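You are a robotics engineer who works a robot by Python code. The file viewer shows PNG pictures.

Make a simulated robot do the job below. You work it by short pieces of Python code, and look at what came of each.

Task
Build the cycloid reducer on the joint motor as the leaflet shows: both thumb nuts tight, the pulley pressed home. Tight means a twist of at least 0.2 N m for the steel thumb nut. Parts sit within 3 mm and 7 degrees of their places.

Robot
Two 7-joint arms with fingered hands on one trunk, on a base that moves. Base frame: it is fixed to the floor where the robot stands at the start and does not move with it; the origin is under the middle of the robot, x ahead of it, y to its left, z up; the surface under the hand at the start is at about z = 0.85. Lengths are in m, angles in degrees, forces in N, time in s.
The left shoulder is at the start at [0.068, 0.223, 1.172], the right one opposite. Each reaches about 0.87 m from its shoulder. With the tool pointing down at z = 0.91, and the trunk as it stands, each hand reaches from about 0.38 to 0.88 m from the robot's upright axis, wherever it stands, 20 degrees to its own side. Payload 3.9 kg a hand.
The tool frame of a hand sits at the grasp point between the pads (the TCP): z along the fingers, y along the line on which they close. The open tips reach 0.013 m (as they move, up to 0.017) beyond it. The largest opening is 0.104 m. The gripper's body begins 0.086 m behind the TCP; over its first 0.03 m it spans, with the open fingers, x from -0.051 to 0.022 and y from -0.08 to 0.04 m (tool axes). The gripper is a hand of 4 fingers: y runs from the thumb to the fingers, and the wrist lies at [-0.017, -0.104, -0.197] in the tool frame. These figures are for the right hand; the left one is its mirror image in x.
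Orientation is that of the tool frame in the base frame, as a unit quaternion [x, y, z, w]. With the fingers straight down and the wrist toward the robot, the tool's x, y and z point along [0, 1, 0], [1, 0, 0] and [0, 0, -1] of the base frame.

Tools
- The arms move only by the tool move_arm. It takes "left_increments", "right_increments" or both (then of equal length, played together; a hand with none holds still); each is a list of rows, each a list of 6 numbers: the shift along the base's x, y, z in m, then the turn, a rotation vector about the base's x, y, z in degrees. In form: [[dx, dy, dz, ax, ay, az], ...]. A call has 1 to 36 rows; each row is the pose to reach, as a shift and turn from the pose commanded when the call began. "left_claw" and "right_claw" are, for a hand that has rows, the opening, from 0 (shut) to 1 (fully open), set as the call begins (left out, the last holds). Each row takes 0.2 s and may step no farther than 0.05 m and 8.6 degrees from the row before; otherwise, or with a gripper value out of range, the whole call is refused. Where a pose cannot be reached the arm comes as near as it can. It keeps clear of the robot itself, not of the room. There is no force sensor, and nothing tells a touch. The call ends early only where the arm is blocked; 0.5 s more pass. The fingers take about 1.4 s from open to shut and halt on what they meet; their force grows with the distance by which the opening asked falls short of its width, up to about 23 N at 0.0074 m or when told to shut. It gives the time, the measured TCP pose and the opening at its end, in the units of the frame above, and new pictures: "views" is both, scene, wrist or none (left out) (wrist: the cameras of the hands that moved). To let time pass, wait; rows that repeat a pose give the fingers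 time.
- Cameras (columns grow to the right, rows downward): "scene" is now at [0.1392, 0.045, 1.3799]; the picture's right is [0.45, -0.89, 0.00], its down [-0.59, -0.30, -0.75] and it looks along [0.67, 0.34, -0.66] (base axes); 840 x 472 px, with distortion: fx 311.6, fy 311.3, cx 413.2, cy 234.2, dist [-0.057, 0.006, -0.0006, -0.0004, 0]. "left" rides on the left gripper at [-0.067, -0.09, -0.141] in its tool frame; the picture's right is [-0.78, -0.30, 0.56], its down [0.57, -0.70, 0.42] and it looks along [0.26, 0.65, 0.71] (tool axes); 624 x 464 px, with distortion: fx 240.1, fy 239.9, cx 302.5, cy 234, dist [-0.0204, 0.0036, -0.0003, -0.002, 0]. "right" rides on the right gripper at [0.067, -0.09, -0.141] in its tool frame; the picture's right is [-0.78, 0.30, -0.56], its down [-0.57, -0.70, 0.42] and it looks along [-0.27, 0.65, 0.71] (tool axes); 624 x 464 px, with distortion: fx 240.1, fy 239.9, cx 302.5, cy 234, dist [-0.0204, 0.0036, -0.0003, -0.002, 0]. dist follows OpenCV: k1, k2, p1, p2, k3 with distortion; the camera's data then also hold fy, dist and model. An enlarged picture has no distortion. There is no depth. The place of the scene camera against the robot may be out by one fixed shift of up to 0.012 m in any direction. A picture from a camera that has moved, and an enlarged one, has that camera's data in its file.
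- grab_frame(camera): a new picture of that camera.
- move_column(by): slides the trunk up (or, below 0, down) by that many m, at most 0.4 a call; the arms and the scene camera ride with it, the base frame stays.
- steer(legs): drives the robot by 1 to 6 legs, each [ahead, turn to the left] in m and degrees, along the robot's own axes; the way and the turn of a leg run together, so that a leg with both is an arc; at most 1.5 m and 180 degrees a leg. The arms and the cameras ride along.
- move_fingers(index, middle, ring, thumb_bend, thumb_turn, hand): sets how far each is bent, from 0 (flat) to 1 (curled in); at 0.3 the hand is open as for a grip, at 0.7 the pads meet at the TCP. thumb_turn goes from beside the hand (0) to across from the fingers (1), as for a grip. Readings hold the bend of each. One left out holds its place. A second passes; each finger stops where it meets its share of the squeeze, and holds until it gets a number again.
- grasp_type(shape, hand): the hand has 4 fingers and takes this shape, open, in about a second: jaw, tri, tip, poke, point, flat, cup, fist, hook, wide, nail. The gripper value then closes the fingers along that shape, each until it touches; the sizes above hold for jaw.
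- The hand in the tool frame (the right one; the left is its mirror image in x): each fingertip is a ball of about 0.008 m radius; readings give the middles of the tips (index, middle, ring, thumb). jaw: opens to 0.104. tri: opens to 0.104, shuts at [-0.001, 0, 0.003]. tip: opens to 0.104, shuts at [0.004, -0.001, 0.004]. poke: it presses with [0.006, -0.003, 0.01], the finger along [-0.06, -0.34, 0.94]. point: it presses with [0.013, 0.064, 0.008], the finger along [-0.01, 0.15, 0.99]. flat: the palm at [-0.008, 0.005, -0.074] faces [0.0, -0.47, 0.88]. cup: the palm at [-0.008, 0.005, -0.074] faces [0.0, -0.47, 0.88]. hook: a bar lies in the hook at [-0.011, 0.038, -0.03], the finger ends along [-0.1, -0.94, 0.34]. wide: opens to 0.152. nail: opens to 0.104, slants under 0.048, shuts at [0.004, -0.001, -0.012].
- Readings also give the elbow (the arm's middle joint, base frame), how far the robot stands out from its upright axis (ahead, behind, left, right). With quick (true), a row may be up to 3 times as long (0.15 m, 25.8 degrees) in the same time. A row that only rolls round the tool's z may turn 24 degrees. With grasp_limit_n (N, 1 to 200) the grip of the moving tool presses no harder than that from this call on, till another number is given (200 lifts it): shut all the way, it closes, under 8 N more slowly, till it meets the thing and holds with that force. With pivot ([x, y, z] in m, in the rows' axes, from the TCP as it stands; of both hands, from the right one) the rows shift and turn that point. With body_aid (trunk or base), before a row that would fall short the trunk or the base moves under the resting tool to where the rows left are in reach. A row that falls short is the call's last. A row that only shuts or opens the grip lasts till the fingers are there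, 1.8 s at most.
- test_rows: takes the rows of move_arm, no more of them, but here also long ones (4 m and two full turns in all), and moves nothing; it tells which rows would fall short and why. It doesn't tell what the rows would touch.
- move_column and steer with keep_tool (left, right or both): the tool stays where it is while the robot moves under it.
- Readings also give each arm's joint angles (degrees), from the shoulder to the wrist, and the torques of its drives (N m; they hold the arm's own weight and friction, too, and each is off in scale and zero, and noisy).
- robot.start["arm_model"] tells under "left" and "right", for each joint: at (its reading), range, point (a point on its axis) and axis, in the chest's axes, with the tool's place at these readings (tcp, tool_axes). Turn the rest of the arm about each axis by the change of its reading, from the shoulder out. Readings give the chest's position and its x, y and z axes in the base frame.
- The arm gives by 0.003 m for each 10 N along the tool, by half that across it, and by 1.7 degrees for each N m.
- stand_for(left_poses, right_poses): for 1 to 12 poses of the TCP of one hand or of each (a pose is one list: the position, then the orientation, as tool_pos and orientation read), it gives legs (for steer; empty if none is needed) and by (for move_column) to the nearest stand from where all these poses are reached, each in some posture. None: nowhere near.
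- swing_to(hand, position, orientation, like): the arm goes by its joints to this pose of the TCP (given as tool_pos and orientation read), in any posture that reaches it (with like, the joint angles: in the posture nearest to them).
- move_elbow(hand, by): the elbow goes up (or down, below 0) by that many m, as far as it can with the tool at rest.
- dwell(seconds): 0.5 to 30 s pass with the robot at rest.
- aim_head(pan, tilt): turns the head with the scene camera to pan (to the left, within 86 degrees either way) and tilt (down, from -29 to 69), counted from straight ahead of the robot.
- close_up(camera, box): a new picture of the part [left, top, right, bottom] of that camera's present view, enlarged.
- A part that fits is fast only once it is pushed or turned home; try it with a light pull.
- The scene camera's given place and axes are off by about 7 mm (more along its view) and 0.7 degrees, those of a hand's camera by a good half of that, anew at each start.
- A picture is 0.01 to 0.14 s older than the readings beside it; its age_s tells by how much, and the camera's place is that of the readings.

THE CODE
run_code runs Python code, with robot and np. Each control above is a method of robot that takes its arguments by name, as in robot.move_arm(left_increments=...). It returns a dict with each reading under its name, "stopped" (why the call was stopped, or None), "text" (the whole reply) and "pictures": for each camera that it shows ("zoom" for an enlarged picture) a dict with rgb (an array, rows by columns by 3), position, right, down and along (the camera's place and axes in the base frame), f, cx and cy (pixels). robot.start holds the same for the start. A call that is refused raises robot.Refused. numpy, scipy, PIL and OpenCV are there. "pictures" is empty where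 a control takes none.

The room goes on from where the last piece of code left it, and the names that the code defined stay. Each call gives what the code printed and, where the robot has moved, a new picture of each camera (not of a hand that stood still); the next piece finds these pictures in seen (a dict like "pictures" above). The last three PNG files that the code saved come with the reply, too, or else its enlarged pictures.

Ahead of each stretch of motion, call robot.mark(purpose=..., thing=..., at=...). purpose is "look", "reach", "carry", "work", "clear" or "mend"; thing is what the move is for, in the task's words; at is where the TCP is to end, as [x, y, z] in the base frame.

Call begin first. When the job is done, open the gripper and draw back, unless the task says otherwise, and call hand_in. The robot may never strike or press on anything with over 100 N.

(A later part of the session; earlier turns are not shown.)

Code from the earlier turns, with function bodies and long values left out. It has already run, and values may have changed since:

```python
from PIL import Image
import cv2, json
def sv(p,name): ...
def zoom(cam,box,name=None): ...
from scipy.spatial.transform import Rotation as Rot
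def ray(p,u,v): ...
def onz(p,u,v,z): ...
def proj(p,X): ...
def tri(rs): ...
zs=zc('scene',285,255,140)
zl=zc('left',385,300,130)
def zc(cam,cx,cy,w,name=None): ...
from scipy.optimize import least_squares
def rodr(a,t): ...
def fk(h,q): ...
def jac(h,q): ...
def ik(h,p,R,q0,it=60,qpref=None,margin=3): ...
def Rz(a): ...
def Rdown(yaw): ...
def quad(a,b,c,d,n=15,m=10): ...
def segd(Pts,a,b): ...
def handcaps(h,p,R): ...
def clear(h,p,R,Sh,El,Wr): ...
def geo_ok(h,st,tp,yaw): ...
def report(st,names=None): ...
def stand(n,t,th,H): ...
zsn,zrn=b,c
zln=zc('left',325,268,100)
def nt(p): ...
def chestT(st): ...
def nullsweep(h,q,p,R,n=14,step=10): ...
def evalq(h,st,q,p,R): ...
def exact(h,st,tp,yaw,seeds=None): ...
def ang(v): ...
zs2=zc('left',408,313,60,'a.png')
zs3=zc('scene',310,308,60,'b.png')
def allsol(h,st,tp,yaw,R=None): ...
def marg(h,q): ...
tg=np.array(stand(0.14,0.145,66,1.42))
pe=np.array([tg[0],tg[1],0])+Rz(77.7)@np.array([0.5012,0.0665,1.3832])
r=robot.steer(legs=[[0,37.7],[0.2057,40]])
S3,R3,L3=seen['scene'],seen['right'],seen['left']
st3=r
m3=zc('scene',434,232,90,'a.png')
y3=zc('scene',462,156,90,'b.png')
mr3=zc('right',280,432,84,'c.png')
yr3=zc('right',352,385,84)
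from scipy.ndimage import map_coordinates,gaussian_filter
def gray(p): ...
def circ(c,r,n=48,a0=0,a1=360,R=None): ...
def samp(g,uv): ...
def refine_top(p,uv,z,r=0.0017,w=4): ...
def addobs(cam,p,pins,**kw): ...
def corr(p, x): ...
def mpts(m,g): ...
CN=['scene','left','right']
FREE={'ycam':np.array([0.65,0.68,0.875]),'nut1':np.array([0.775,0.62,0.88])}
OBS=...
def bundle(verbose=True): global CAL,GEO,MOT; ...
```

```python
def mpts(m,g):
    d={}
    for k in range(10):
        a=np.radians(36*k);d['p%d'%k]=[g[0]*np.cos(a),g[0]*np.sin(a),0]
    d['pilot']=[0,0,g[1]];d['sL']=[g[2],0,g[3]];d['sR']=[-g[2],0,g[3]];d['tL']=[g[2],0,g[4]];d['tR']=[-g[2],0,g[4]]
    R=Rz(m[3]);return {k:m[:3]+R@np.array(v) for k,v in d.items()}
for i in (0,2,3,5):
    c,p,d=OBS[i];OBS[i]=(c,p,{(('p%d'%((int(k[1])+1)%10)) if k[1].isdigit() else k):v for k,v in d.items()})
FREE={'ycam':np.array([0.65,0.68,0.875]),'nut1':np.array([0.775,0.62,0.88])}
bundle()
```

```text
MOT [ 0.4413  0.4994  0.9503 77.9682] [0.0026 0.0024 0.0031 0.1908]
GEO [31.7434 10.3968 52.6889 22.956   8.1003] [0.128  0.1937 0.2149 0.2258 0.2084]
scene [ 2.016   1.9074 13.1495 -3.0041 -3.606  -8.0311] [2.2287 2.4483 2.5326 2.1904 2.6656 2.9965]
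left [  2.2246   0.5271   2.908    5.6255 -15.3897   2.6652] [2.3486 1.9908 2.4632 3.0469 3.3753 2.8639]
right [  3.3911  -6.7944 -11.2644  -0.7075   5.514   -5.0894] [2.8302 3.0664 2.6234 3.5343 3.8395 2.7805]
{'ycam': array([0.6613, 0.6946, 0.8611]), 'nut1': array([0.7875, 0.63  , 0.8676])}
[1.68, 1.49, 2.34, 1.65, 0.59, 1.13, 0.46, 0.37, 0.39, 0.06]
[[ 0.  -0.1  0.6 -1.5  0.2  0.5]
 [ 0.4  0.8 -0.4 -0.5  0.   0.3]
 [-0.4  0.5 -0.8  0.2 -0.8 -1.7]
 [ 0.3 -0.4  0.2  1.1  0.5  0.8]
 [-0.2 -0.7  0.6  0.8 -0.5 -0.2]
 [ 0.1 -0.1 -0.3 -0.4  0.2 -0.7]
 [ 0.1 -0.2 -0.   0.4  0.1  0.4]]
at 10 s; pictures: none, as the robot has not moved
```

```python
def over(p,curves=(),pts=(),box=None,scale=1,name=None,gain=1.0):
    im=p['rgb']
    if box is None: box=[0,0,im.shape[1],im.shape[0]]
    box=[int(round(b)) for b in box]
    im=np.array(Image.fromarray(im).crop(box))
    if gain!=1: im=(255*(im/255.)**(1/gain)).astype(np.uint8)
    im=cv2.resize(im,None,fx=scale,fy=scale,interpolation=cv2.INTER_CUBIC)
    T=lambda uv:((np.atleast_2d(uv)-box[:2]+0.5)*scale-0.5)
    cols=[(255,0,0),(0,255,0),(0,200,255),(255,0,255),(255,255,0)]
    for i,c in enumerate(curves):
        col=cols[0]
        if isinstance(c,tuple): c,k=c;col=cols[k]
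        for uv in T(proj(p,c)): cv2.circle(im,tuple(int(round(v*16)) for v in uv),12,col,-1,cv2.LINE_AA,4)
    for uv in pts:
        uv=T(uv)[0];cv2.drawMarker(im,tuple(int(round(v)) for v in uv),(0,255,0),cv2.MARKER_CROSS,7,1)
    if name:Image.fromarray(im).save(name)
    return im
def pnp(p,d,P,x0=None,w=None):
    ks=[k for k in d if k in P];X=np.array([P[k] for k in ks]);U=np.array([d[k] for k in ks])
    x0=np.zeros(6) if x0 is None else x0
    w=np.array([0.01]*3+[0.02]*3) if w is None else w
    s=least_squares(lambda x:np.r_[(proj(corr(p,x),X)-U).ravel()/0.5,(x-x0)/w],x0,x_scale=1e-3,loss='soft_l1',f_scale=2)
    return s.x,dict(zip(ks,(proj(corr(p,s.x),X)-U).round(1).tolist()))
P=mpts(MOT,GEO)
for i in range(6):
    c,p,d=OBS[i];x,e=pnp(p,d,P,CAL[c]);print(c,x*1000,e)
over(m3,pts=list(OBS[0][2].values()),box=[270,0,600,400],scale=2.5,name='a.png')
over(zs3,pts=list(OBS[2][2].values()),box=[170,20,620,430],scale=2.5,name='b.png');
```

```text
scene [ -6.5585   7.4929  14.9006   2.975    8.7945 -13.539 ] {'p1': [1.3, -2.4], 'p2': [-1.7, 2.1], 'p3': [-0.9, 1.6], 'p4': [-0.6, 1.9], 'p5': [0.8, -3.1], 'p6': [-1.9, 4.3], 'p7': [-0.3, -0.5], 'p8': [-0.1, -0.2], 'p9': [0.5, -0.1], 'p0': [1.3, -1.1], 'pilot': [0.2, 0.7], 'sR': [1.9, -0.3], 'tL': [0.1, 0.5], 'tR': [-0.6, -3.6]}
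left [  5.8641  11.1892  -0.6965  18.8024 -21.8254  -2.3936] {'p0': [0.0, -0.2], 'p1': [-0.6, -0.1], 'p2': [-1.2, -0.2], 'p3': [-1.5, -0.4], 'p4': [-0.8, -1.2], 'p5': [-0.4, -0.8], 'p6': [0.5, -0.3], 'p7': [0.7, 0.3], 'p8': [0.7, 0.5], 'p9': [0.7, 0.4], 'pilot': [-0.4, -0.5], 'sL': [-0.1, 3.8], 'sR': [3.1, 2.5], 'tL': [-0.0, 2.0], 'tR': [0.9, -1.0]}
scene [ -6.6734   2.6954   5.9497   1.5953   4.9681 -19.6027] {'p1': [-0.4, 3.6], 'p2': [-0.5, 2.5], 'p3': [0.4, 1.9], 'p4': [-0.2, 2.4], 'p5': [-0.2, -3.5], 'p6': [-0.8, 6.2], 'p7': [-0.9, -0.2], 'p8': [-0.8, -0.2], 'p9': [0.3, -1.2], 'p0': [0.6, -2.7], 'pilot': [0.1, 0.6], 'sL': [3.6, -6.6], 'sR': [1.3, -0.6], 'tL': [0.6, 0.1], 'tR': [-0.4, -1.6]}
scene [ 3.8544  6.5413 16.9074  3.9976 -7.1942 -2.3814] {'p1': [0.0, 0.3], 'p2': [0.2, -0.3], 'p3': [0.0, 5.9], 'p4': [-0.3, -1.5], 'p5': [0.8, -1.3], 'p6': [-0.4, -0.5], 'p7': [-0.1, 0.4], 'p8': [-0.3, 0.8], 'p9': [0.1, 1.0], 'p0': [2.7, 0.2], 'pilot': [0.0, -1.1], 'sL': [-1.2, -3.3], 'sR': [-0.1, 1.6]}
left [  3.5661  -1.8599   4.5138   2.7156 -18.5764   4.942 ] {'p0': [-0.0, -0.1], 'p1': [-0.2, 0.3], 'p2': [-0.4, -0.1], 'p3': [-0.7, -0.6], 'p4': [-0.6, -0.6], 'p5': [0.0, -0.6], 'p6': [-0.1, -0.2], 'p7': [0.2, -0.0], 'p8': [0.7, 0.4], 'p9': [0.5, 0.1], 'pilot': [0.0, 0.0], 'sL': [-0.3, 1.3], 'sR': [1.9, 0.4]}
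right [ -6.4582  -8.5375 -10.5477  -3.8094  15.1388 -16.6318] {'p1': [-1.5, 0.6], 'p2': [-0.4, 0.1], 'p3': [-0.2, -0.9], 'p0': [-2.6, 0.4], 'p9': [0.6, 0.4], 'p8': [0.2, -0.5], 'pilot': [2.2, -0.2], 'sL': [0.9, 0.1]}
at 10 s; pictures: a.png, b.png
```

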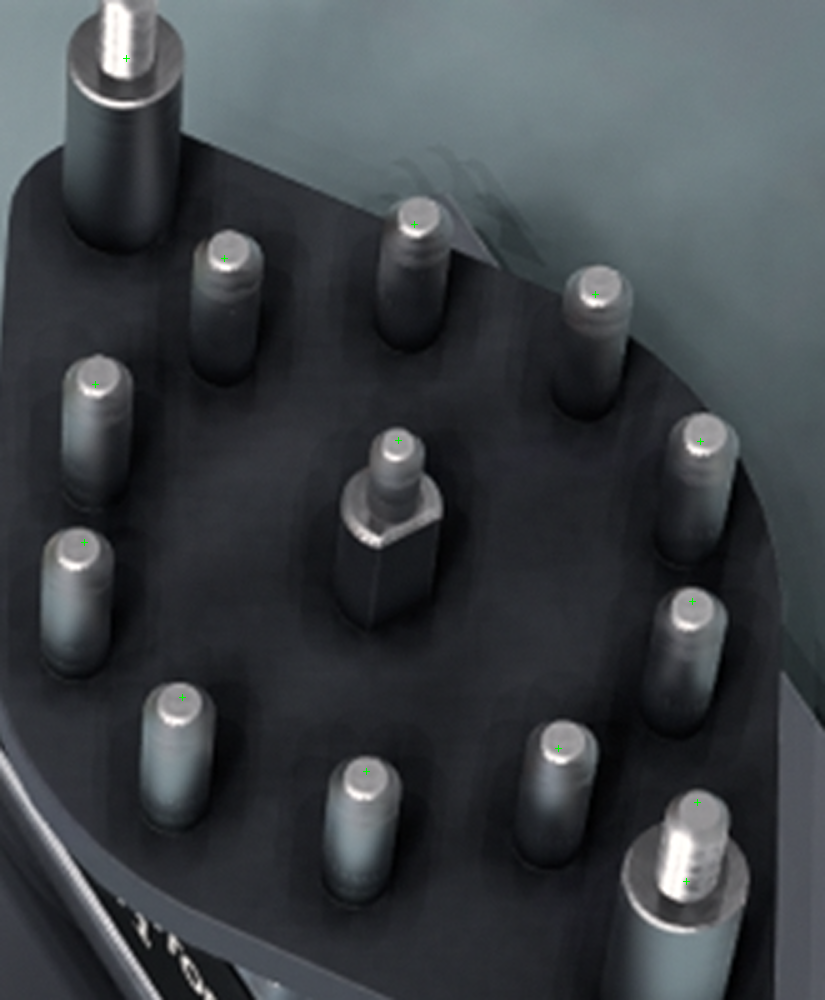

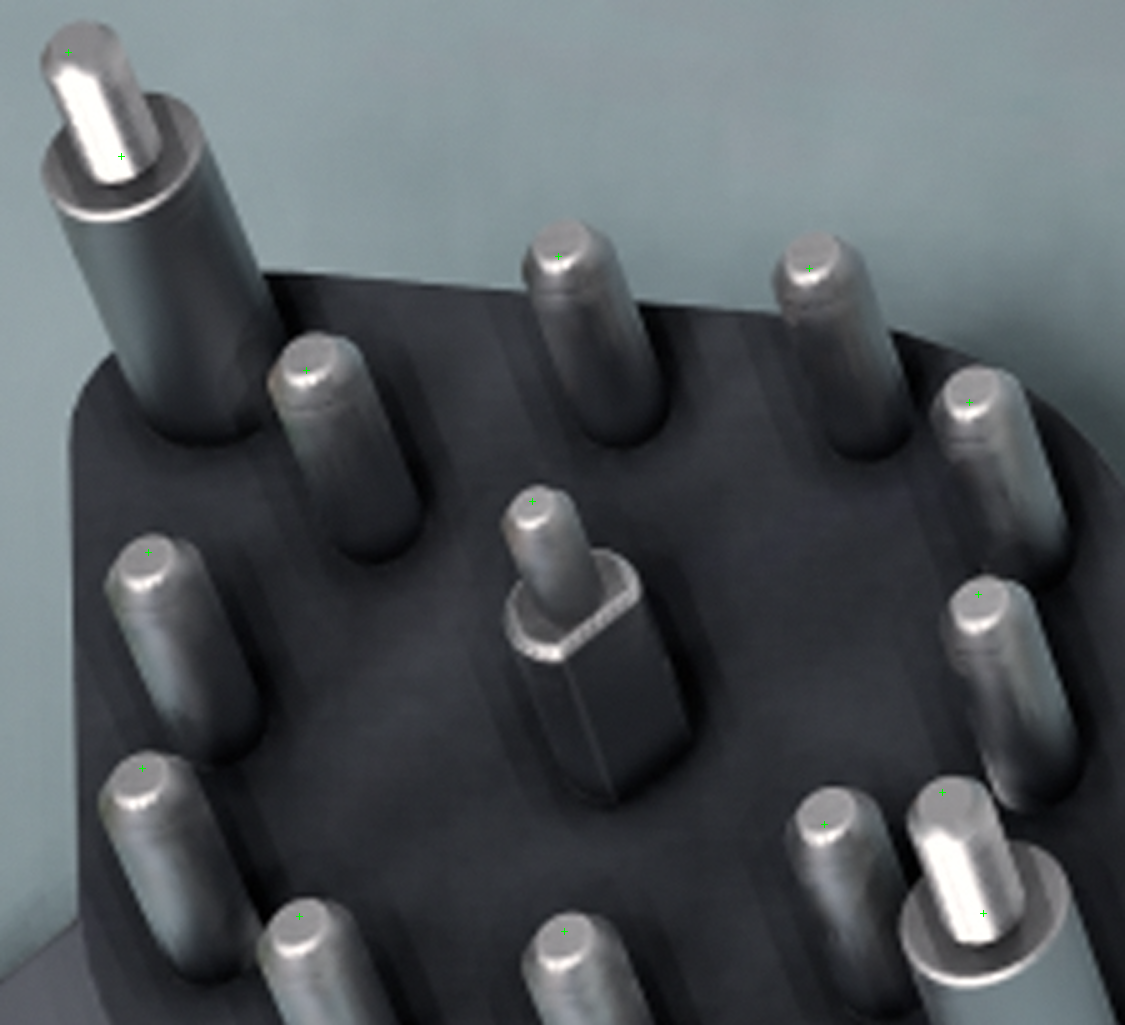

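```python
def addobs(cam,p,pins,sh=0,**kw):
    d={}
    for k,uv in (pins.items() if isinstance(pins,dict) else enumerate(pins)): d['p%d'%((k+sh)%10)]=refine_top(p,uv,0.952,r=0.00225,w=2.5)
    for k,uv in kw.items(): d[k]=refine_top(p,uv,0.962,r=0.002,w=2) if k=='pilot' else np.array(uv,float)
    OBS.append((cam,p,d))
OBS=OBS[6:]
addobs('scene',m3,[(309,150),(301,219),(341,281),(415,311),(495,296),(547,243),(552,173),(509,114),(437,87),(361,100)],1,pilot=(429,178),sR=(549,324),tL=(320.3,23),tR=(544,350))
addobs('left',zs2,[(171,256),(222,326),(305,358),(388,336),(436,268),(429,182),(373,113),(292,88),(213,112),(168,175)],0,pilot=(288,211),sL=(65,263),sR=(502,136),tL=(82,273),tR=(514,151))
addobs('scene',zs3,[(230,244),(227,330),(291,389),(399,395),(502,345),(563,260),(560,176),(495,124),(397,118),(295,163)],1,pilot=(385,223),sL=(201,37.5),sR=(550,340),tL=(219,82),tR=(563,385))
addobs('scene',zs,[(311,133),(304,171),(338,196),(397,198),(453,176),(491,140),(492,104),(459,82),(405,80),(349,99)],1,pilot=(393,116),sL=(298,28),sR=(474,155))
addobs('left',zl,[(170,192),(197,234),(245,251),(296,235),(328,190),(327,137),(295,97),(247,85),(201,103),(171,143)],0,pilot=(238,160),sL=(97,197),sR=(367,100))
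addobs('right',mr3,{0:(347,266),1:(299,319),2:(274,405),9:(401,262),8:(442,309),7:(456,386)},1,pilot=(384,405),sL=(461,191))
bundle()
P=mpts(MOT,GEO)
for i in range(4,10):
    c,p,d=OBS[i];x,e=pnp(p,d,P,CAL[c]);print(c,x*1000,e)
sv(yr3,'a.png')
```

```text
MOT [ 0.4386  0.4973  0.9506 77.9355] [0.0024 0.0022 0.0029 0.1756]
GEO [31.9105  9.6912 52.7923 21.3835  7.6193] [0.1195 0.152  0.1995 0.1514 0.1455]
scene [ 5.1584  5.2727 14.6059 -2.9157 -8.7501 -6.6226] [2.1032 2.2914 2.2728 2.0029 2.469  2.6392]
left [ 0.203  -1.9141  0.6805 -0.0945 -7.5296  2.7622] [2.1308 1.957  2.2141 2.6926 2.97   2.7206]
right [ 3.3988 -2.1859 -9.8768  0.1054  1.4903 -4.6294] [2.6858 2.3554 2.3791 3.3349 3.2647 2.5279]
{'ycam': array([0.6555, 0.6911, 0.8636]), 'nut1': array([0.7805, 0.6266, 0.8699])}
[0.34, 0.3, 0.31, 0.04, 0.24, 0.5, 0.55, 1.49, 0.38, 0.22]
[[ 0.  -0.4  0.8 -1.2  0.3  0.6]
 [-0.1  0.4 -0.1 -0.5 -0.4 -0.8]
 [-0.2  0.3 -0.1 -0.2 -0.8  0.4]
 [ 0.  -0.1 -0.   0.2 -0.   0.3]
 [ 0.1  0.1 -0.5  1.8 -0.1 -0. ]
 [ 0.2 -0.4  0.2  0.2  0.4 -0.3]
 [ 0.1  0.  -0.3 -0.2  0.1 -0.5]]
scene [ 5.5566  3.4132 15.3146 -6.0837 -9.0082 -5.8616] {'p1': [0.0, 0.1], 'p2': [0.0, -0.0], 'p3': [-0.0, -0.1], 'p4': [0.1, -0.3], 'p5': [0.2, -0.2], 'p6': [0.1, 0.1], 'p7': [0.2, 0.2], 'p8': [0.1, 0.0], 'p9': [0.0, 0.0], 'p0': [-0.1, 0.1], 'pilot': [0.4, -0.1], 'sR': [-0.1, 0.3], 'tL': [-0.7, -0.0], 'tR': [-0.4, -0.1]}
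left [-0.98    2.6319 -0.1214  5.4444 -7.4521  0.2256] {'p0': [0.0, -0.2], 'p1': [-0.0, -0.2], 'p2': [-0.4, -0.4], 'p3': [-0.2, -0.4], 'p4': [-0.3, -0.3], 'p5': [-0.1, 0.0], 'p6': [0.0, 0.1], 'p7': [0.2, 0.1], 'p8': [0.6, 0.2], 'p9': [0.5, 0.1], 'pilot': [0.9, 0.2], 'sL': [-0.9, 0.5], 'sR': [0.6, 0.7], 'tL': [-0.4, 0.5], 'tR': [-0.2, -1.4]}
scene [ 3.1351  4.7002 13.4236 -3.9698 -6.7655 -8.8542] {'p1': [0.2, -0.3], 'p2': [0.1, -0.7], 'p3': [-0.0, -0.4], 'p4': [-0.5, -0.3], 'p5': [0.4, 0.2], 'p6': [0.7, 0.5], 'p7': [0.7, 0.7], 'p8': [-0.1, -0.4], 'p9': [-0.4, -0.4], 'p0': [0.1, 0.2], 'pilot': [-0.1, -0.4], 'sL': [-0.4, 0.5], 'sR': [-1.4, 0.7], 'tL': [-0.3, 0.7], 'tR': [0.7, -0.3]}
scene [  0.3303  17.8906  10.0857  21.8654   0.2342 -12.3976] {'p1': [-0.5, 1.2], 'p2': [-0.6, -0.3], 'p3': [0.1, -0.1], 'p4': [-1.0, -0.3], 'p5': [1.0, 0.6], 'p6': [0.9, 2.7], 'p7': [-1.0, -0.8], 'p8': [-0.5, -0.4], 'p9': [-0.5, -0.7], 'p0': [2.3, -2.3], 'pilot': [1.2, 0.7], 'sL': [0.4, 0.9], 'sR': [-0.2, -0.4]}
left [-2.1788 -5.9127  2.013  -7.8666 -0.7758  4.1764] {'p0': [0.2, 0.0], 'p1': [0.3, -0.1], 'p2': [0.3, -0.1], 'p3': [0.2, 0.1], 'p4': [0.0, 0.1], 'p5': [0.1, 0.6], 'p6': [0.0, 0.4], 'p7': [-0.1, -0.3], 'p8': [-0.3, -0.1], 'p9': [-0.1, 0.1], 'pilot': [0.4, 0.0], 'sL': [-0.6, -0.5], 'sR': [-0.5, -0.2]}
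right [  2.228   -2.0981 -11.4684   1.2463   2.6909  -6.8025] {'p1': [-0.1, -0.1], 'p2': [0.0, -0.1], 'p3': [0.1, -0.2], 'p0': [-0.2, -0.1], 'p9': [0.0, 0.0], 'p8': [0.1, -0.1], 'pilot': [0.2, 0.5], 'sL': [-0.1, 0.1]}
at 10 s; pictures: a.png
```

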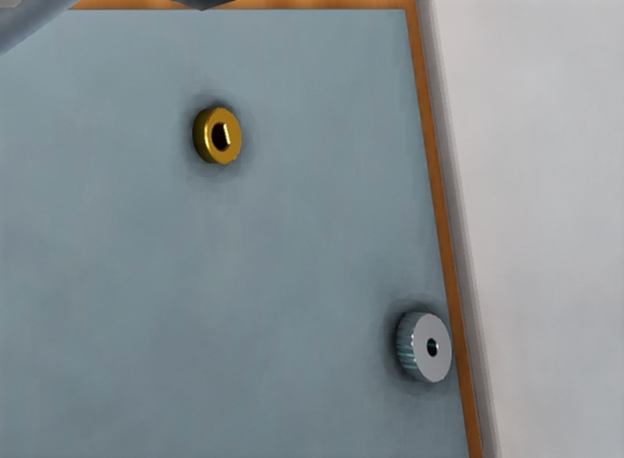

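```python
OBS.append(('right',yr3,{'ycam':np.array([222.,135]),'nut1':np.array([432.,347])}))
f1=zc('scene',125,75,260,'a.png')
f2=zc('right',300,300,260,'b.png')
f3=zc('left',320,290,260,'c.png')
```

```text
at 10 s; pictures: a.png, b.png, c.png
```

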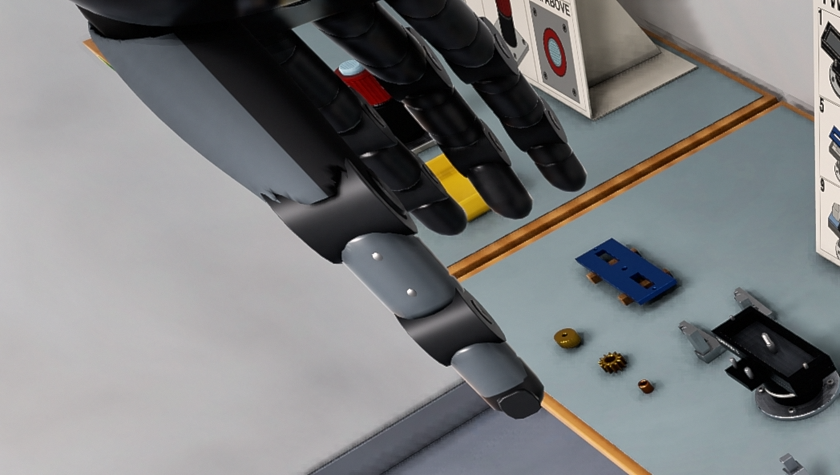

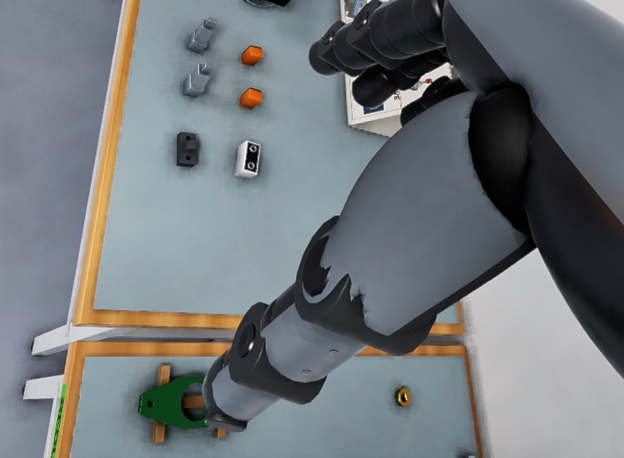

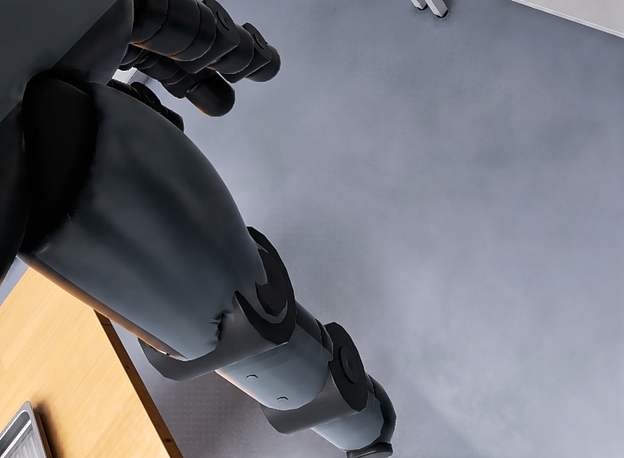

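```python
last=st3
def chest(r=None):
    r=r or last;return np.array(r['chest position']),Rot.from_matrix(np.array(r['chest axes']).T).as_matrix()
def pose(h,r=None):
    r=r or last;return np.array(r[h+'_tool_pos']),Rot.from_quat(r[h+'_orientation']).as_matrix()
def camtool(h,p,r):
    t,R=pose(h,r);return R.T@(p['position']-t),R.T@np.array([p['right'],p['down'],p['along']]).T
CT={}
for h in ('left','right'):
    a=[camtool(h,pp[h],rr) for pp,rr in ((robot.start['pictures'],robot.start),({'left':L3,'right':R3},st3))]
    print(a[0][0],a[1][0]);CT[h]=(np.mean([x[0] for x in a],0),Rot.from_matrix([x[1] for x in a]).mean().as_matrix())
def vcam(h,p,R):
    t,A=CT[h];A=R@A;q={k:v for k,v in L3.items() if k in('f','fy','cx','cy','dist')}
    q['position']=p+R@t;q['right'],q['down'],q['along']=A.T;return q
Mc=np.array([0.4386,0.4973,0.955]);C,Rb=chest()
qL=np.array(last['left_joint angles']);cands=[]
for az in (5,18):
 for uv in [(300,90),(400,120),(470,190),(480,280),(200,90)]:
  cp=Mc+np.array([-0.30*np.cos(np.radians(az)),-0.30*np.sin(np.radians(az)),0.14]);dv=(Mc-cp)/np.linalg.norm(Mc-cp)
  dt=CT['left'][1]@np.array([(uv[0]-302.5)/240,(uv[1]-234)/240,1]);dt/=np.linalg.norm(dt)
  R0_=Rot.align_vectors([dv],[dt])[0].as_matrix()
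  for roll in range(0,360,20):
    R=rodr(dv,np.radians(roll))@R0_;p=cp-R@CT['left'][0]
    q,ok=ik('left',Rb.T@(p-C),Rb.T@R,qL,it=50)
    if not ok:continue
    W=p+R@np.array([0.017,-0.104,-0.197]);tips=np.array([p+R@np.array(x) for x in [[0.035,0.07,0.005],[-0.02,0.07,0.005],[0,-0.065,0.005]]])
    dm=np.linalg.norm(tips[:,:2]-Mc[:2],axis=1).min();El=Rb@fk('left',q)[2][3]+C
    rot=np.degrees(np.linalg.norm(Rot.from_matrix(R@pose('left')[1].T).as_rotvec()))
    if tips[:,2].min()>0.92 and dm>0.17 and (Rb.T@(W-C))[0]>0.24:
        cands.append((p,R));print(len(cands)-1,az,uv,'p',p.round(2),'z',R[:,2].round(2),'y',R[:,1].round(2),'W',(Rb.T@(W-C)).round(2),'dm %.2f rot %d'%(dm,rot),q.round().astype(int))
```

```text
[-0.0662 -0.0909 -0.14  ] [-0.0669 -0.0901 -0.1415]
[ 0.0663 -0.0899 -0.1414] [ 0.0669 -0.0907 -0.1404]
0 5 (400, 120) p [0.22 0.54 0.95] z [ 0.28 -0.23 -0.93] y [0.8  0.59 0.09] W [ 0.36  0.12 -0.3 ] dm 0.17 rot 46 [ -7  18 -39 111  31 -53  -1]
1 5 (470, 190) p [0.22 0.56 0.97] z [ 0.54 -0.13 -0.83] y [0.56 0.79 0.24] W [ 0.33  0.13 -0.32] dm 0.19 rot 42 [-17   9 -33 112  30 -41  -1]
2 5 (470, 190) p [0.24 0.59 1.  ] z [ 0.52  0.06 -0.85] y [0.67 0.59 0.45] W [ 0.34  0.12 -0.31] dm 0.18 rot 50 [-14  10 -33 114  33 -37 -19]
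3 5 (480, 280) p [0.23 0.55 0.96] z [ 0.8  -0.13 -0.58] y [0.19 0.98 0.04] W [ 0.29  0.13 -0.36] dm 0.21 rot 54 [-26   0 -30 110  33 -33  15]
4 5 (480, 280) p [0.24 0.57 0.99] z [ 0.77 -0.06 -0.64] y [0.33 0.88 0.33] W [ 0.32  0.13 -0.35] dm 0.20 rot 53 [-21   3 -29 111  46 -31  -8]
5 5 (480, 280) p [0.26 0.59 1.02] z [ 0.75  0.04 -0.66] y [0.46 0.68 0.56] W [ 0.34  0.13 -0.34] dm 0.18 rot 58 [-18   5 -27 112  59 -33 -33]
6 5 (200, 90) p [0.25 0.36 1.  ] z [ 0.26 -0.96 -0.05] y [ 0.94  0.26 -0.22] W [ 0.35  0.09 -0.4 ] dm 0.17 rot 97 [ -7  11 -34  98  85 -83   6]
7 5 (200, 90) p [0.23 0.38 0.97] z [ 0.11 -0.93 -0.36] y [ 0.97  0.18 -0.18] W [ 0.37  0.09 -0.38] dm 0.18 rot 88 [ -1  14 -38  98  77 -83  -3]
8 5 (200, 90) p [0.21 0.58 0.97] z [-0.24  0.45 -0.86] y [ 0.91 -0.19 -0.36] W [ 0.36  0.02 -0.24] dm 0.18 rot 97 [ 21  27 -66 111  16 -70 -25]
9 5 (200, 90) p [0.22 0.6  1.  ] z [-0.18  0.73 -0.66] y [ 0.88 -0.19 -0.44] W [ 0.33  0.   -0.23] dm 0.18 rot 108 [ 22  27 -71 112  -1 -69 -30]
10 18 (400, 120) p [0.21 0.48 0.94] z [ 0.35 -0.21 -0.91] y [0.62 0.78 0.06] W [ 0.27  0.1  -0.31] dm 0.17 rot 35 [-28   5 -39 117  11 -50   3]
11 18 (470, 190) p [0.22 0.53 0.98] z [ 0.53  0.07 -0.85] y [0.43 0.84 0.34] W [ 0.25  0.11 -0.32] dm 0.19 rot 37 [-38  -5 -35 118  15 -33 -13]
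12 18 (470, 190) p [0.23 0.55 1.01] z [ 0.47  0.26 -0.85] y [0.58 0.63 0.51] W [ 0.26  0.1  -0.3 ] dm 0.17 rot 45 [-35  -3 -37 121  18 -31 -31]
13 18 (480, 280) p [0.24 0.55 1.03] z [ 0.71  0.23 -0.66] y [0.35 0.7  0.62] W [ 0.26  0.11 -0.33] dm 0.18 rot 54 [-37  -7 -30 121  53 -30 -49]
14 18 (200, 90) p [0.28 0.32 1.  ] z [ 0.45 -0.89 -0.09] y [ 0.86  0.46 -0.22] W [ 0.27  0.07 -0.4 ] dm 0.18 rot 91 [-24   0 -33 105  68 -78   3]
15 18 (200, 90) p [0.2  0.53 0.97] z [-0.34  0.42 -0.84] y [ 0.93  0.02 -0.37] W [ 0.3  -0.   -0.24] dm 0.18 rot 86 [ 12  23 -69 114  -1 -78 -13]
16 18 (200, 90) p [0.21 0.55 1.01] z [-0.33  0.7  -0.64] y [ 0.89  0.01 -0.45] W [ 0.27 -0.02 -0.23] dm 0.18 rot 99 [ 15  23 -75 113 -16 -80 -19]
at 10 s; pictures: none, as the robot has not moved
```

```python
from scipy.spatial.transform import Slerp
cmd={h:pose(h) for h in ('left','right')}
cmd['right']=(cmd['right'][0],Rdown(77.83));cmd['left']=(cmd['left'][0],Rdown(77.83))
def yawof(R): return ang(R[:,1])
def path(h,wps,n=None,v=0.042,w=7.5,blend=0.0,ease=True):
    """dense polyline through waypoints [(p,R)], corners rounded, eased; returns list of (p,R)"""
    W=[cmd[h]]+[(np.array(p,float),R) for p,R in wps];P=[];Q=[]
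    for (a,A),(b,B) in zip(W[:-1],W[1:]):
        rv=Rot.from_matrix(B@A.T).as_rotvec()
        L=max(np.linalg.norm(b-a)/v,np.degrees(np.linalg.norm(rv))/w,0.3);m=max(int(L*20),2)
        for s in np.arange(m)/m: P.append(a+(b-a)*s);Q.append(Rot.from_rotvec(rv*s).as_matrix()@A)
    P.append(W[-1][0]);Q.append(W[-1][1]);P=np.array(P);Q=np.array(Q)
    if blend>0:
        k=int(blend*20);pad=lambda X:np.concatenate([np.repeat(X[:1],k,0),X,np.repeat(X[-1:],k,0)])
        sm=lambda X:np.apply_along_axis(lambda c:np.convolve(c,np.ones(k+1)/(k+1),'valid'),0,pad(X))
        P=sm(P);Q=sm(Q)
    N=len(P)-1;T=N/20
    if n is None: n=max(1,int(np.ceil(T+(min(2.5,T) if ease else 0))))
    if ease and n>2:
        sp=np.minimum(1,np.minimum(np.arange(n)+0.7,n-np.arange(n)-0.3)/max(1.0,(n-T)*0.9))
    else: sp=np.ones(n)
    s=np.cumsum(sp)/sp.sum()*N;out=[]
    for x in s:
        i=min(int(x),N-1);f=x-i
        out.append((P[i]*(1-f)+P[i+1]*f,Rot.from_matrix(Q[i]*(1-f)+Q[i+1]*f).as_matrix()))
    out[-1]=W[-1]
    return out
def torows(h,ps):
    p0,R0=cmd[h];prev=np.zeros(3);rows=[]
    for p,R in ps:
        rv=np.degrees(Rot.from_matrix(R@R0.T).as_rotvec());nr=np.linalg.norm(rv)
        if nr>1e-6:
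            alt=rv*(1-360/nr)
            if np.linalg.norm(alt-prev)<np.linalg.norm(rv-prev): rv=alt
        prev=rv;rows.append([float(x) for x in np.r_[p-p0,rv]])
    return rows
def show(r,hs=('right',)):
    if r['stopped']:print('STOPPED',r['stopped'])
    for h in hs:
        p,R=pose(h,r);e=np.degrees(Rot.from_matrix(R@cmd[h][1].T).as_rotvec())
        print(h,'t=%.1f'%r['time'],p,'yaw %.1f'%yawof(R),'err mm',((p-cmd[h][0])*1000).round(1),'deg',e.round(1),'w',r[h+'_grip_width'],'elbow',r[h+'_elbow'],'H',r['chest position'][2])
        print('  q',r[h+'_joint angles'],'tq',r[h+'_joint torques']);print('  tips',r[h+'_fingertips'],r[h+'_bend'])
LOG=[]
def go(right=None,left=None,claw=None,lclaw=None,test=False,quiet=False,**kw):
    global last
    a={}
    if right is not None:a['right_increments']=torows('right',right)
    if left is not None:a['left_increments']=torows('left',left)
    if test:
        t=robot.test_rows(**a);print(t['text']);return t
    if claw is not None:a['right_claw']=float(claw)
    if lclaw is not None:a['left_claw']=float(lclaw)
    r=robot.move_arm(**a,**kw);last=r
    for h,ps in (('right',right),('left',left)):
        if ps is not None:cmd[h]=ps[-1]
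    LOG.append((r,dict(cmd)))
    ex=[l for l in r['text'].split('\n') if not any(l.startswith(k) for k in ('time','left_','right_','trunk t','robot x','stands','chest','head'))]
    if ex:print(ex)
    if not quiet or r['stopped']:show(r,[h for h,ps in (('right',right),('left',left)) if ps is not None])
    return r
def simq(h,ps,verbose=True):
    C,Rb=chest();q=np.array(last[h+'_joint angles']);cs=[]
    for p,R in ps:
        q,ok=ik(h,Rb.T@(p-C),Rb.T@R,q,it=25,margin=1);P=fk(h,q)[2]@Rb.T+C;c=clear(h,p,R,P[1],P[3],P[5]);cs.append(c)
        if verbose:print(p.round(3),round(yawof(R)),ok,q.round().astype(int),'c %.3f'%c,P[3].round(2))
    return q,min(cs)
# left observer pose
az=9;uv=(200,90)
cp=Mc+np.array([-0.30*np.cos(np.radians(az)),-0.30*np.sin(np.radians(az)),0.14]);dv=(Mc-cp)/np.linalg.norm(Mc-cp)
dt=CT['left'][1]@np.array([(uv[0]-302.5)/240,(uv[1]-234)/240,1]);dt/=np.linalg.norm(dt)
RL=Rot.align_vectors([dv,cands[7][1][:,2]],[dt,[0,0,1]],weights=[1000,1])[0].as_matrix();pL=cp-RL@CT['left'][0]
print(pL,RL.round(2),proj(vcam('left',pL,RL),Mc))
pl_=path('left',[(pL+[-0.06,0.03,0.08],RL),(pL,RL)],blend=2)
pr_=path('right',[((0.655,0.691,0.97),Rdown(40))],n=len(pl_))
print(len(pl_));simq('left',pl_[2::3]);simq('right',pr_[2::3]);go(pr_,pl_,test=True);
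```

```text
[0.2345 0.3668 0.9649] [[-0.25  0.95  0.16]
 [ 0.34  0.24 -0.91]
 [-0.91 -0.18 -0.38]] [200.4954  91.1485]
23
[-0.27   0.602  1.441] 75 True [  -7   69   63  126   94 -113   19] c 0.634 [-0.37  0.33  1.34]
[-0.184  0.562  1.364] 65 True [  -9   58   56  139  104 -112   26] c 0.634 [-0.35  0.32  1.29]
[-0.098  0.522  1.287] 53 False [ -17   52   43  143  105 -103   28] c 0.635 [-0.34  0.28  1.26]
[-0.011  0.482  1.21 ] 41 False [-20  50  19 143  98 -91  25] c 0.519 [-0.33  0.27  1.25]
[0.075 0.443 1.134] 28 True [-12  46 -12 142  89 -82  20] c 0.393 [-0.3   0.29  1.22]
[0.161 0.403 1.056] 16 True [ -3  35 -34 122  87 -78  10] c 0.268 [-0.24  0.32  1.17]
[0.228 0.37  0.973] 14 True [  1  23 -45 104  82 -71   1] c 0.163 [-0.18  0.33  1.15]
[0.172 0.669 1.365] 76 True [  98   45  -64  100 -109   93 -105] c 0.319 [0.48 0.45 1.52]
[0.235 0.672 1.313] 71 True [  91   54  -66  107 -113   89 -102] c 0.304 [0.53 0.42 1.5 ]
[0.326 0.676 1.239] 65 True [  81   65  -70  111 -119   81 -101] c 0.268 [0.57 0.38 1.47]
[0.417 0.68  1.165] 58 True [  72   72  -74  108 -126   71 -100] c 0.251 [0.6  0.34 1.45]
[0.508 0.684 1.09 ] 51 True [  64   74  -77   98 -130   61  -99] c 0.232 [0.61 0.32 1.43]
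[0.594 0.688 1.02 ] 45 True [  58   70  -80   82 -131   50 -100] c 0.185 [0.6  0.32 1.4 ]
[0.644 0.691 0.979] 41 True [  55   66  -80   68 -129   44 -103] c 0.136 [0.6  0.33 1.37]
left hand would fall short: row 10, 11, 12, 13, 15, 16, 17, 18, 19, 20, 21, 22, 23 (row 10: joint 1, 4 at its end (1 is at the shoulder); short by 0.033 m and 4.0 degrees; another posture of the arm reaches the last pose; with body_aid the robot looks for a place from which the rows are in reach)
left fingertips at the last pose, as now bent (base frame): [[0.293, 0.376, 0.964], [0.288, 0.383, 0.942], [0.281, 0.394, 0.922], [0.176, 0.352, 0.975]]
right fingertips at the last pose, as now bent (base frame): [[0.691, 0.739, 0.967], [0.707, 0.722, 0.966], [0.722, 0.704, 0.97], [0.608, 0.654, 0.969]]
at 10 s; pictures: scene
```

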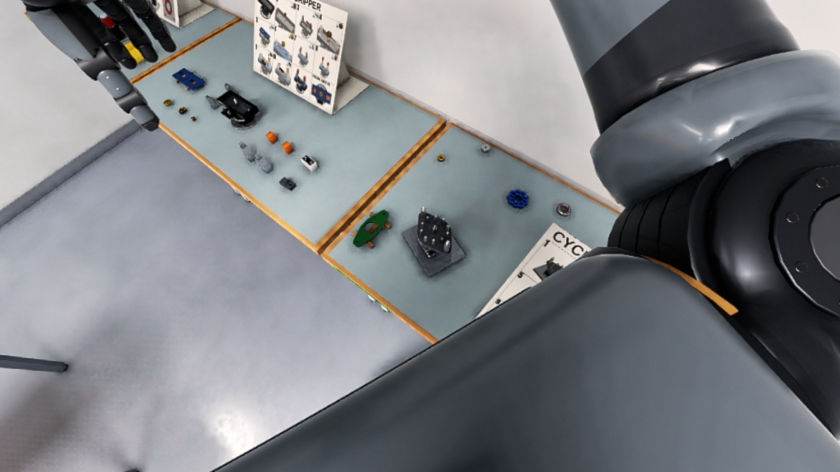

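```python
def slerp(A,B,s): return Rot.from_rotvec(Rot.from_matrix(B@A.T).as_rotvec()*s).as_matrix()@A
RL0=cmd['left'][1]
pl_=path('left',[((-0.08,0.62,1.12),slerp(RL0,RL,0.55)),(pL+[-0.06,0.06,0.04],RL),(pL,RL)],blend=4)
pr_=path('right',[((0.655,0.691,0.97),Rdown(40))],n=len(pl_))
print(len(pl_));simq('left',pl_[2::3]);go(pr_,pl_,test=True);
```

```text
27
[-0.289  0.615  1.451] 77 True [  -7   71   62  123   91 -112   17] c 0.634 [-0.37  0.33  1.35]
[-0.238  0.616  1.369] 70 True [ -10   63   53  129   93 -107   18] c 0.634 [-0.36  0.32  1.31]
[-0.172  0.618  1.266] 60 True [-12  57  36 131  92 -99  15] c 0.634 [-0.35  0.31  1.28]
[-0.106  0.617  1.164] 49 True [ -9  53  15 125  89 -91   9] c 0.634 [-0.33  0.32  1.25]
[-0.025  0.578  1.096] 38 True [ -5  47  -2 121  89 -87   7] c 0.524 [-0.3   0.33  1.22]
[0.067 0.509 1.054] 27 True [ -3  39 -17 119  88 -85   6] c 0.397 [-0.27  0.33  1.19]
[0.157 0.438 1.011] 17 True [  0  29 -31 110  86 -81   2] c 0.269 [-0.21  0.33  1.16]
[0.223 0.378 0.972] 14 True [ -1  20 -42 103  80 -75   0] c 0.171 [-0.17  0.32  1.14]
[0.235 0.367 0.965] 14 True [ -1  19 -43 102  78 -74   0] c 0.154 [-0.16  0.31  1.14]
every row is in reach
left fingertips at the last pose, as now bent (base frame): [[0.293, 0.376, 0.964], [0.288, 0.383, 0.942], [0.281, 0.394, 0.922], [0.176, 0.352, 0.975]]
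right fingertips at the last pose, as now bent (base frame): [[0.691, 0.739, 0.967], [0.707, 0.722, 0.966], [0.722, 0.704, 0.97], [0.608, 0.654, 0.969]]
at 10 s; pictures: scene
```

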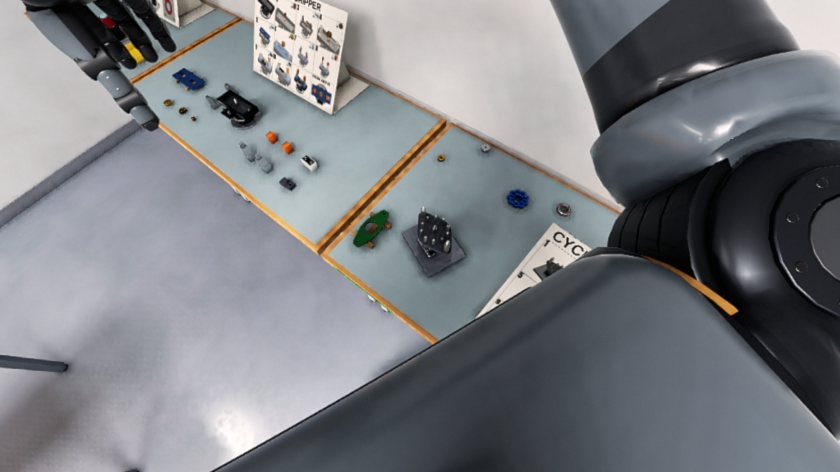

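```python
robot.mark(purpose='reach',thing='yellow cam',at=[0.655,0.691,0.97])
r=robot.grasp_type(shape='nail',hand='right');last=r;show(r)
r=go(pr_,pl_,claw=0.033/0.104)
```

```text
right t=10.5 [0.1469 0.67   1.384 ] yaw 77.8 err mm [-1.6  1.6 -0.1] deg [-0.  -0.1 -0. ] w 0.098 elbow [0.4638, 0.4538, 1.5332] H 1.4199
  q [100.5, 41.5, -63.0, 96.7, -108.0, 94.0, -105.6] tq [14.52, 5.21, 8.71, -3.13, -0.04, -0.15, 0.03]
  tips [[0.0121, 0.058, 0.0024], [-0.0113, -0.0025, -0.0437], [-0.0304, -0.0071, -0.0484], [0.0005, -0.0597, 0.0019]] [0.32, 0.92, 0.92, 0.3, 0.98]
["left joints allow a turn about the tool's z of: [90.0, -190.0]", "right joints allow a turn about the tool's z of: [70.0, -20.0]"]
right t=16.4 [0.6525 0.692  0.9681] yaw 40.4 err mm [-2.5  1.  -1.9] deg [0.4 0.1 0.4] w 0.032 elbow [0.593, 0.3358, 1.3667] H 1.4207
  q [53.9, 64.5, -79.5, 65.5, -129.5, 42.2, -104.0] tq [14.75, 9.35, 7.16, -2.01, 0.28, -0.23, 0.02]
  tips [[0.0094, 0.0239, -0.0124], [-0.0109, -0.0031, -0.0461], [-0.03, -0.0072, -0.0542], [0.0013, -0.0253, -0.012]] [0.7, 0.93, 0.95, 0.5, 1.0]
left t=16.4 [0.2321 0.3676 0.9658] yaw 14.4 err mm [-2.4  0.8  0.9] deg [-0.1 -0.1 -0. ] w 0.1038 elbow [-0.1797, 0.3387, 1.1502] H 1.4207
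  q [3.5, 23.9, -48.3, 102.1, 83.6, -67.8, 0.5] tq [8.52, -3.19, 2.82, 6.49, 0.46, 0.09, -0.1]
  tips [[-0.0118, 0.0584, 0.0029], [0.0109, 0.0603, 0.0039], [0.0348, 0.0604, 0.0004], [0.0011, -0.0602, 0.0013]] [0.3, 0.3, 0.3, 0.3, 0.98]
at 16 s; pictures: scene, right, left
```

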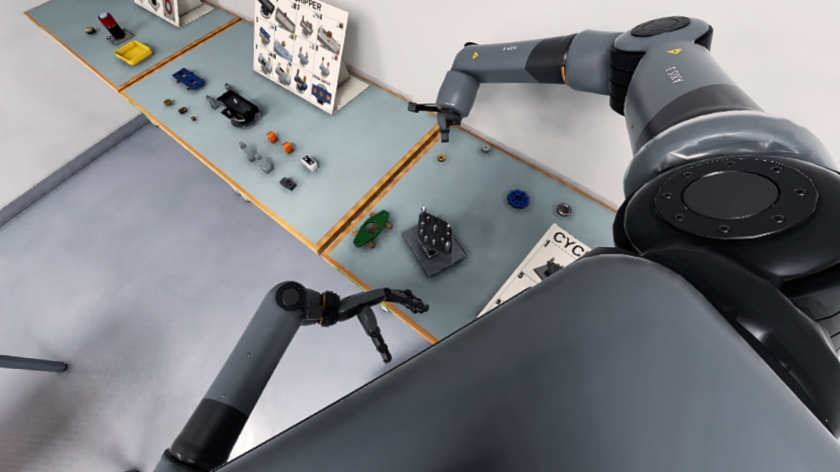

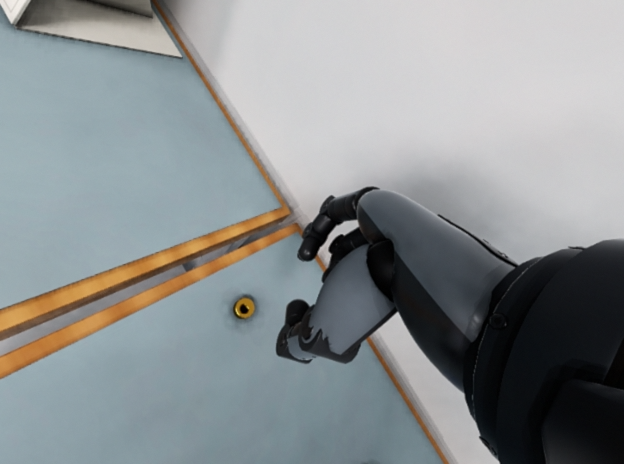

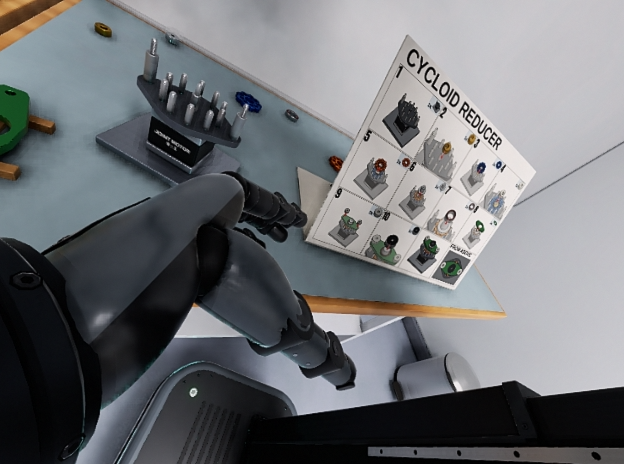

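```python
st4=last;S4,R4,L4=seen['scene'],seen['right'],seen['left']
ml4=zc('left',194,92,150,'a.png')
yr4=zc('right',244,307,70,'b.png')
fr4=zc('right',290,295,170,'c.png')
ys4=zc('scene',445,142,100)
yl4=zc('left',135,36,104)
ms4=zc('scene',434,230,104)
```

```text
at 16 s; pictures: a.png, b.png, c.png
```

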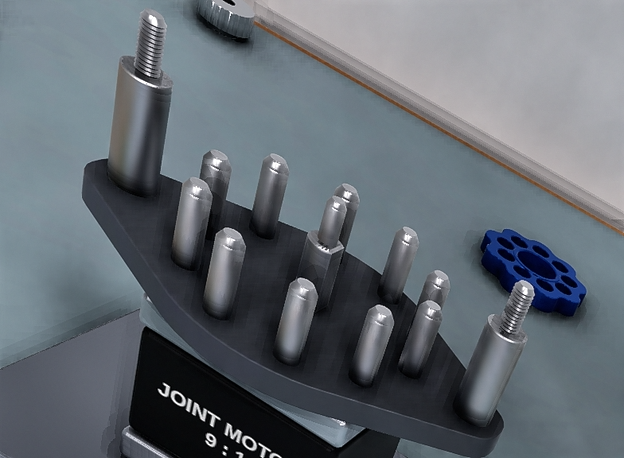

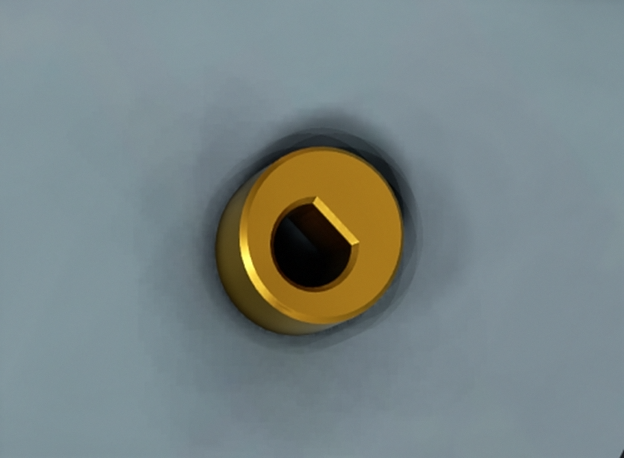

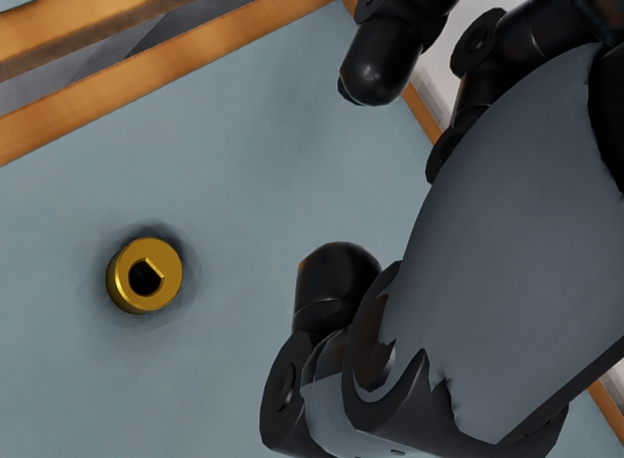

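```python
sv(ys4,'a.png');sv(yl4,'b.png');sv(ms4,'c.png')
```

```text
at 16 s; pictures: a.png, b.png, c.png
```

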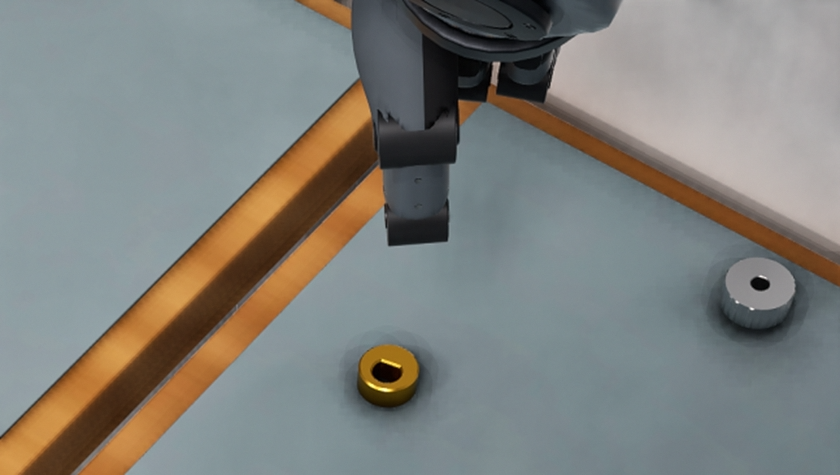

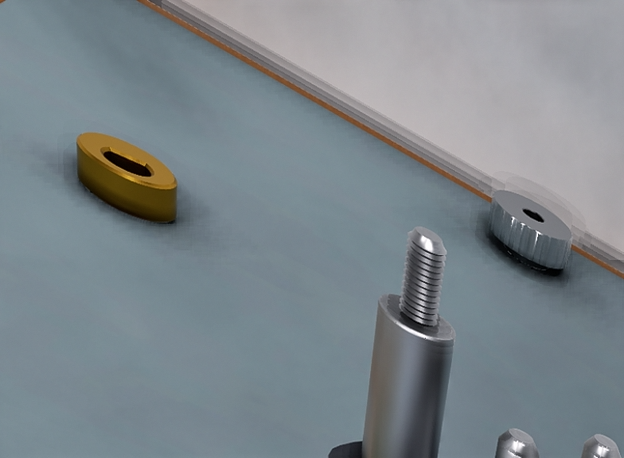

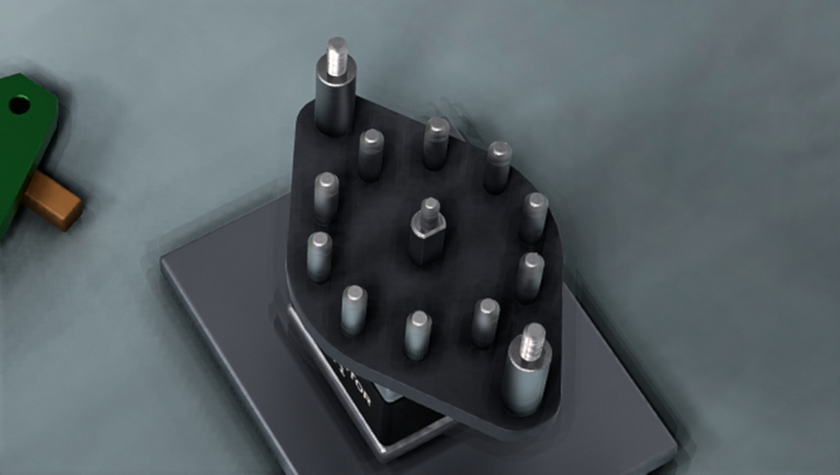

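```python
def col(p):
    if '_c' not in p: p['_c']=np.stack([gaussian_filter(p['rgb'][...,i].astype(float),0.8) for i in range(3)],-1)
    return p['_c']
def edges(p,uv,nrm,w=5,sign=0,gam=0.6):
    c=col(p);s=np.arange(-w-1,w+1.01,0.5);G=uv[:,None,:]+s[None,:,None]*nrm[:,None,:]
    V=np.stack([(samp(c[...,i],G)/255)**gam*255 for i in range(3)],-1);D=V[:,3:]-V[:,:-3];sm=(s[3:]+s[:-3])/2
    M=np.linalg.norm(D,axis=2) if sign==0 else np.maximum(sign*D.mean(2),0)
    M=M*np.exp(-0.5*(sm/(1.3*w))**2);i=np.clip(M.argmax(1),1,M.shape[1]-2);k=np.arange(len(uv))
    a,b,cc=M[k,i-1],M[k,i],M[k,i+1];off=np.clip(0.5*(a-cc)/(a-2*b+cc-1e-9),-1,1)
    return uv+(sm[i]+off*0.5)[:,None]*nrm,b
def fitcurve(p,fun,x0,ws=(6,3,2),sign=0,thr=4,mask=None,prior=None,verbose=True):
    """fun(x)-> (pts3d, tangents3d); fit to the picture's edges"""
    x=np.array(x0,float);H,W=p['rgb'].shape[:2]
    for w in ws:
        X,T=fun(x);uv=proj(p,X);t=proj(p,X+T*1e-4)-uv;t/=np.linalg.norm(t,axis=1)[:,None];nr=np.stack([-t[:,1],t[:,0]],1)
        E,st=edges(p,uv,nr,w,sign);ok=(st>thr)&(uv[:,0]>2)&(uv[:,0]<W-2)&(uv[:,1]>2)&(uv[:,1]<H-2)
        if mask is not None: ok&=mask(uv)
        f=lambda y:((proj(p,fun(y)[0])-E)*nr).sum(1)[ok]
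        s=least_squares(lambda y:np.r_[f(y),(y-x0)/prior] if prior is not None else f(y),x,x_scale=1e-3,loss='cauchy',f_scale=0.7);x=s.x
    if verbose:print('fit n=%d med %.2f px'%(ok.sum(),np.median(np.abs(f(x)))))
    return x
def cfun(c,r,n=60,a0=0,a1=360,R=None):
    X=circ(c,r,n,a0,a1,R);z=np.array([0,0,1.]) if R is None else R[:,2];T=np.cross(z,X-np.array(c));return X,T/r
def fitcirc(p,uv,z,r,a0=0,a1=360,**kw):
    c=onz(p,*uv,z);x=fitcurve(p,lambda x:cfun([x[0],x[1],z],x[2],60,a0,a1),[c[0],c[1],r],**kw);c=np.array([x[0],x[1],z]);return c,x[2],proj(p,c)
q=corr(yr4,CAL['right']);c,r_,u=fitcirc(q,(325,234),0.8636,0.0103,ws=(4,2,2));print(c,r_,u)
over(q,[circ(c,r_),(circ(c-[0,0,0.0085],0.011),1)],box=[190,120,440,360],scale=3,name='a.png')
t,R=pose('right',st4);tips=np.array(st4['right_fingertips'])@R.T+t
print(proj(fr4,tips[[0,3]]),proj(corr(fr4,CAL['right']),tips[[0,3]]))
def ball(p,c,r=0.008):
    d=c-p['position'];d=d/np.linalg.norm(d);e1=np.cross(d,[0,0,1.]);e1/=np.linalg.norm(e1);return circ(c,r,40,R=np.array([e1,np.cross(d,e1),d]).T)
over(fr4,[ball(fr4,tips[0]),ball(fr4,tips[3])],box=[250,0,480,350],scale=2.5,name='b.png',gain=1.8)
P=mpts(MOT,GEO);q=corr(ml4,CAL['left']);over(q,[np.array(list(P.values()))],scale=2,name='c.png');
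```

```text
fit n=58 med 0.12 px
[0.6531 0.6925 0.8636] 0.010173797040035834 [325.5257 231.8873]
[[386.6674  41.0786]
 [344.8271 270.5842]] [[368.301   49.3107]
 [324.9377 266.1971]]
at 16 s; pictures: a.png, b.png, c.png
```

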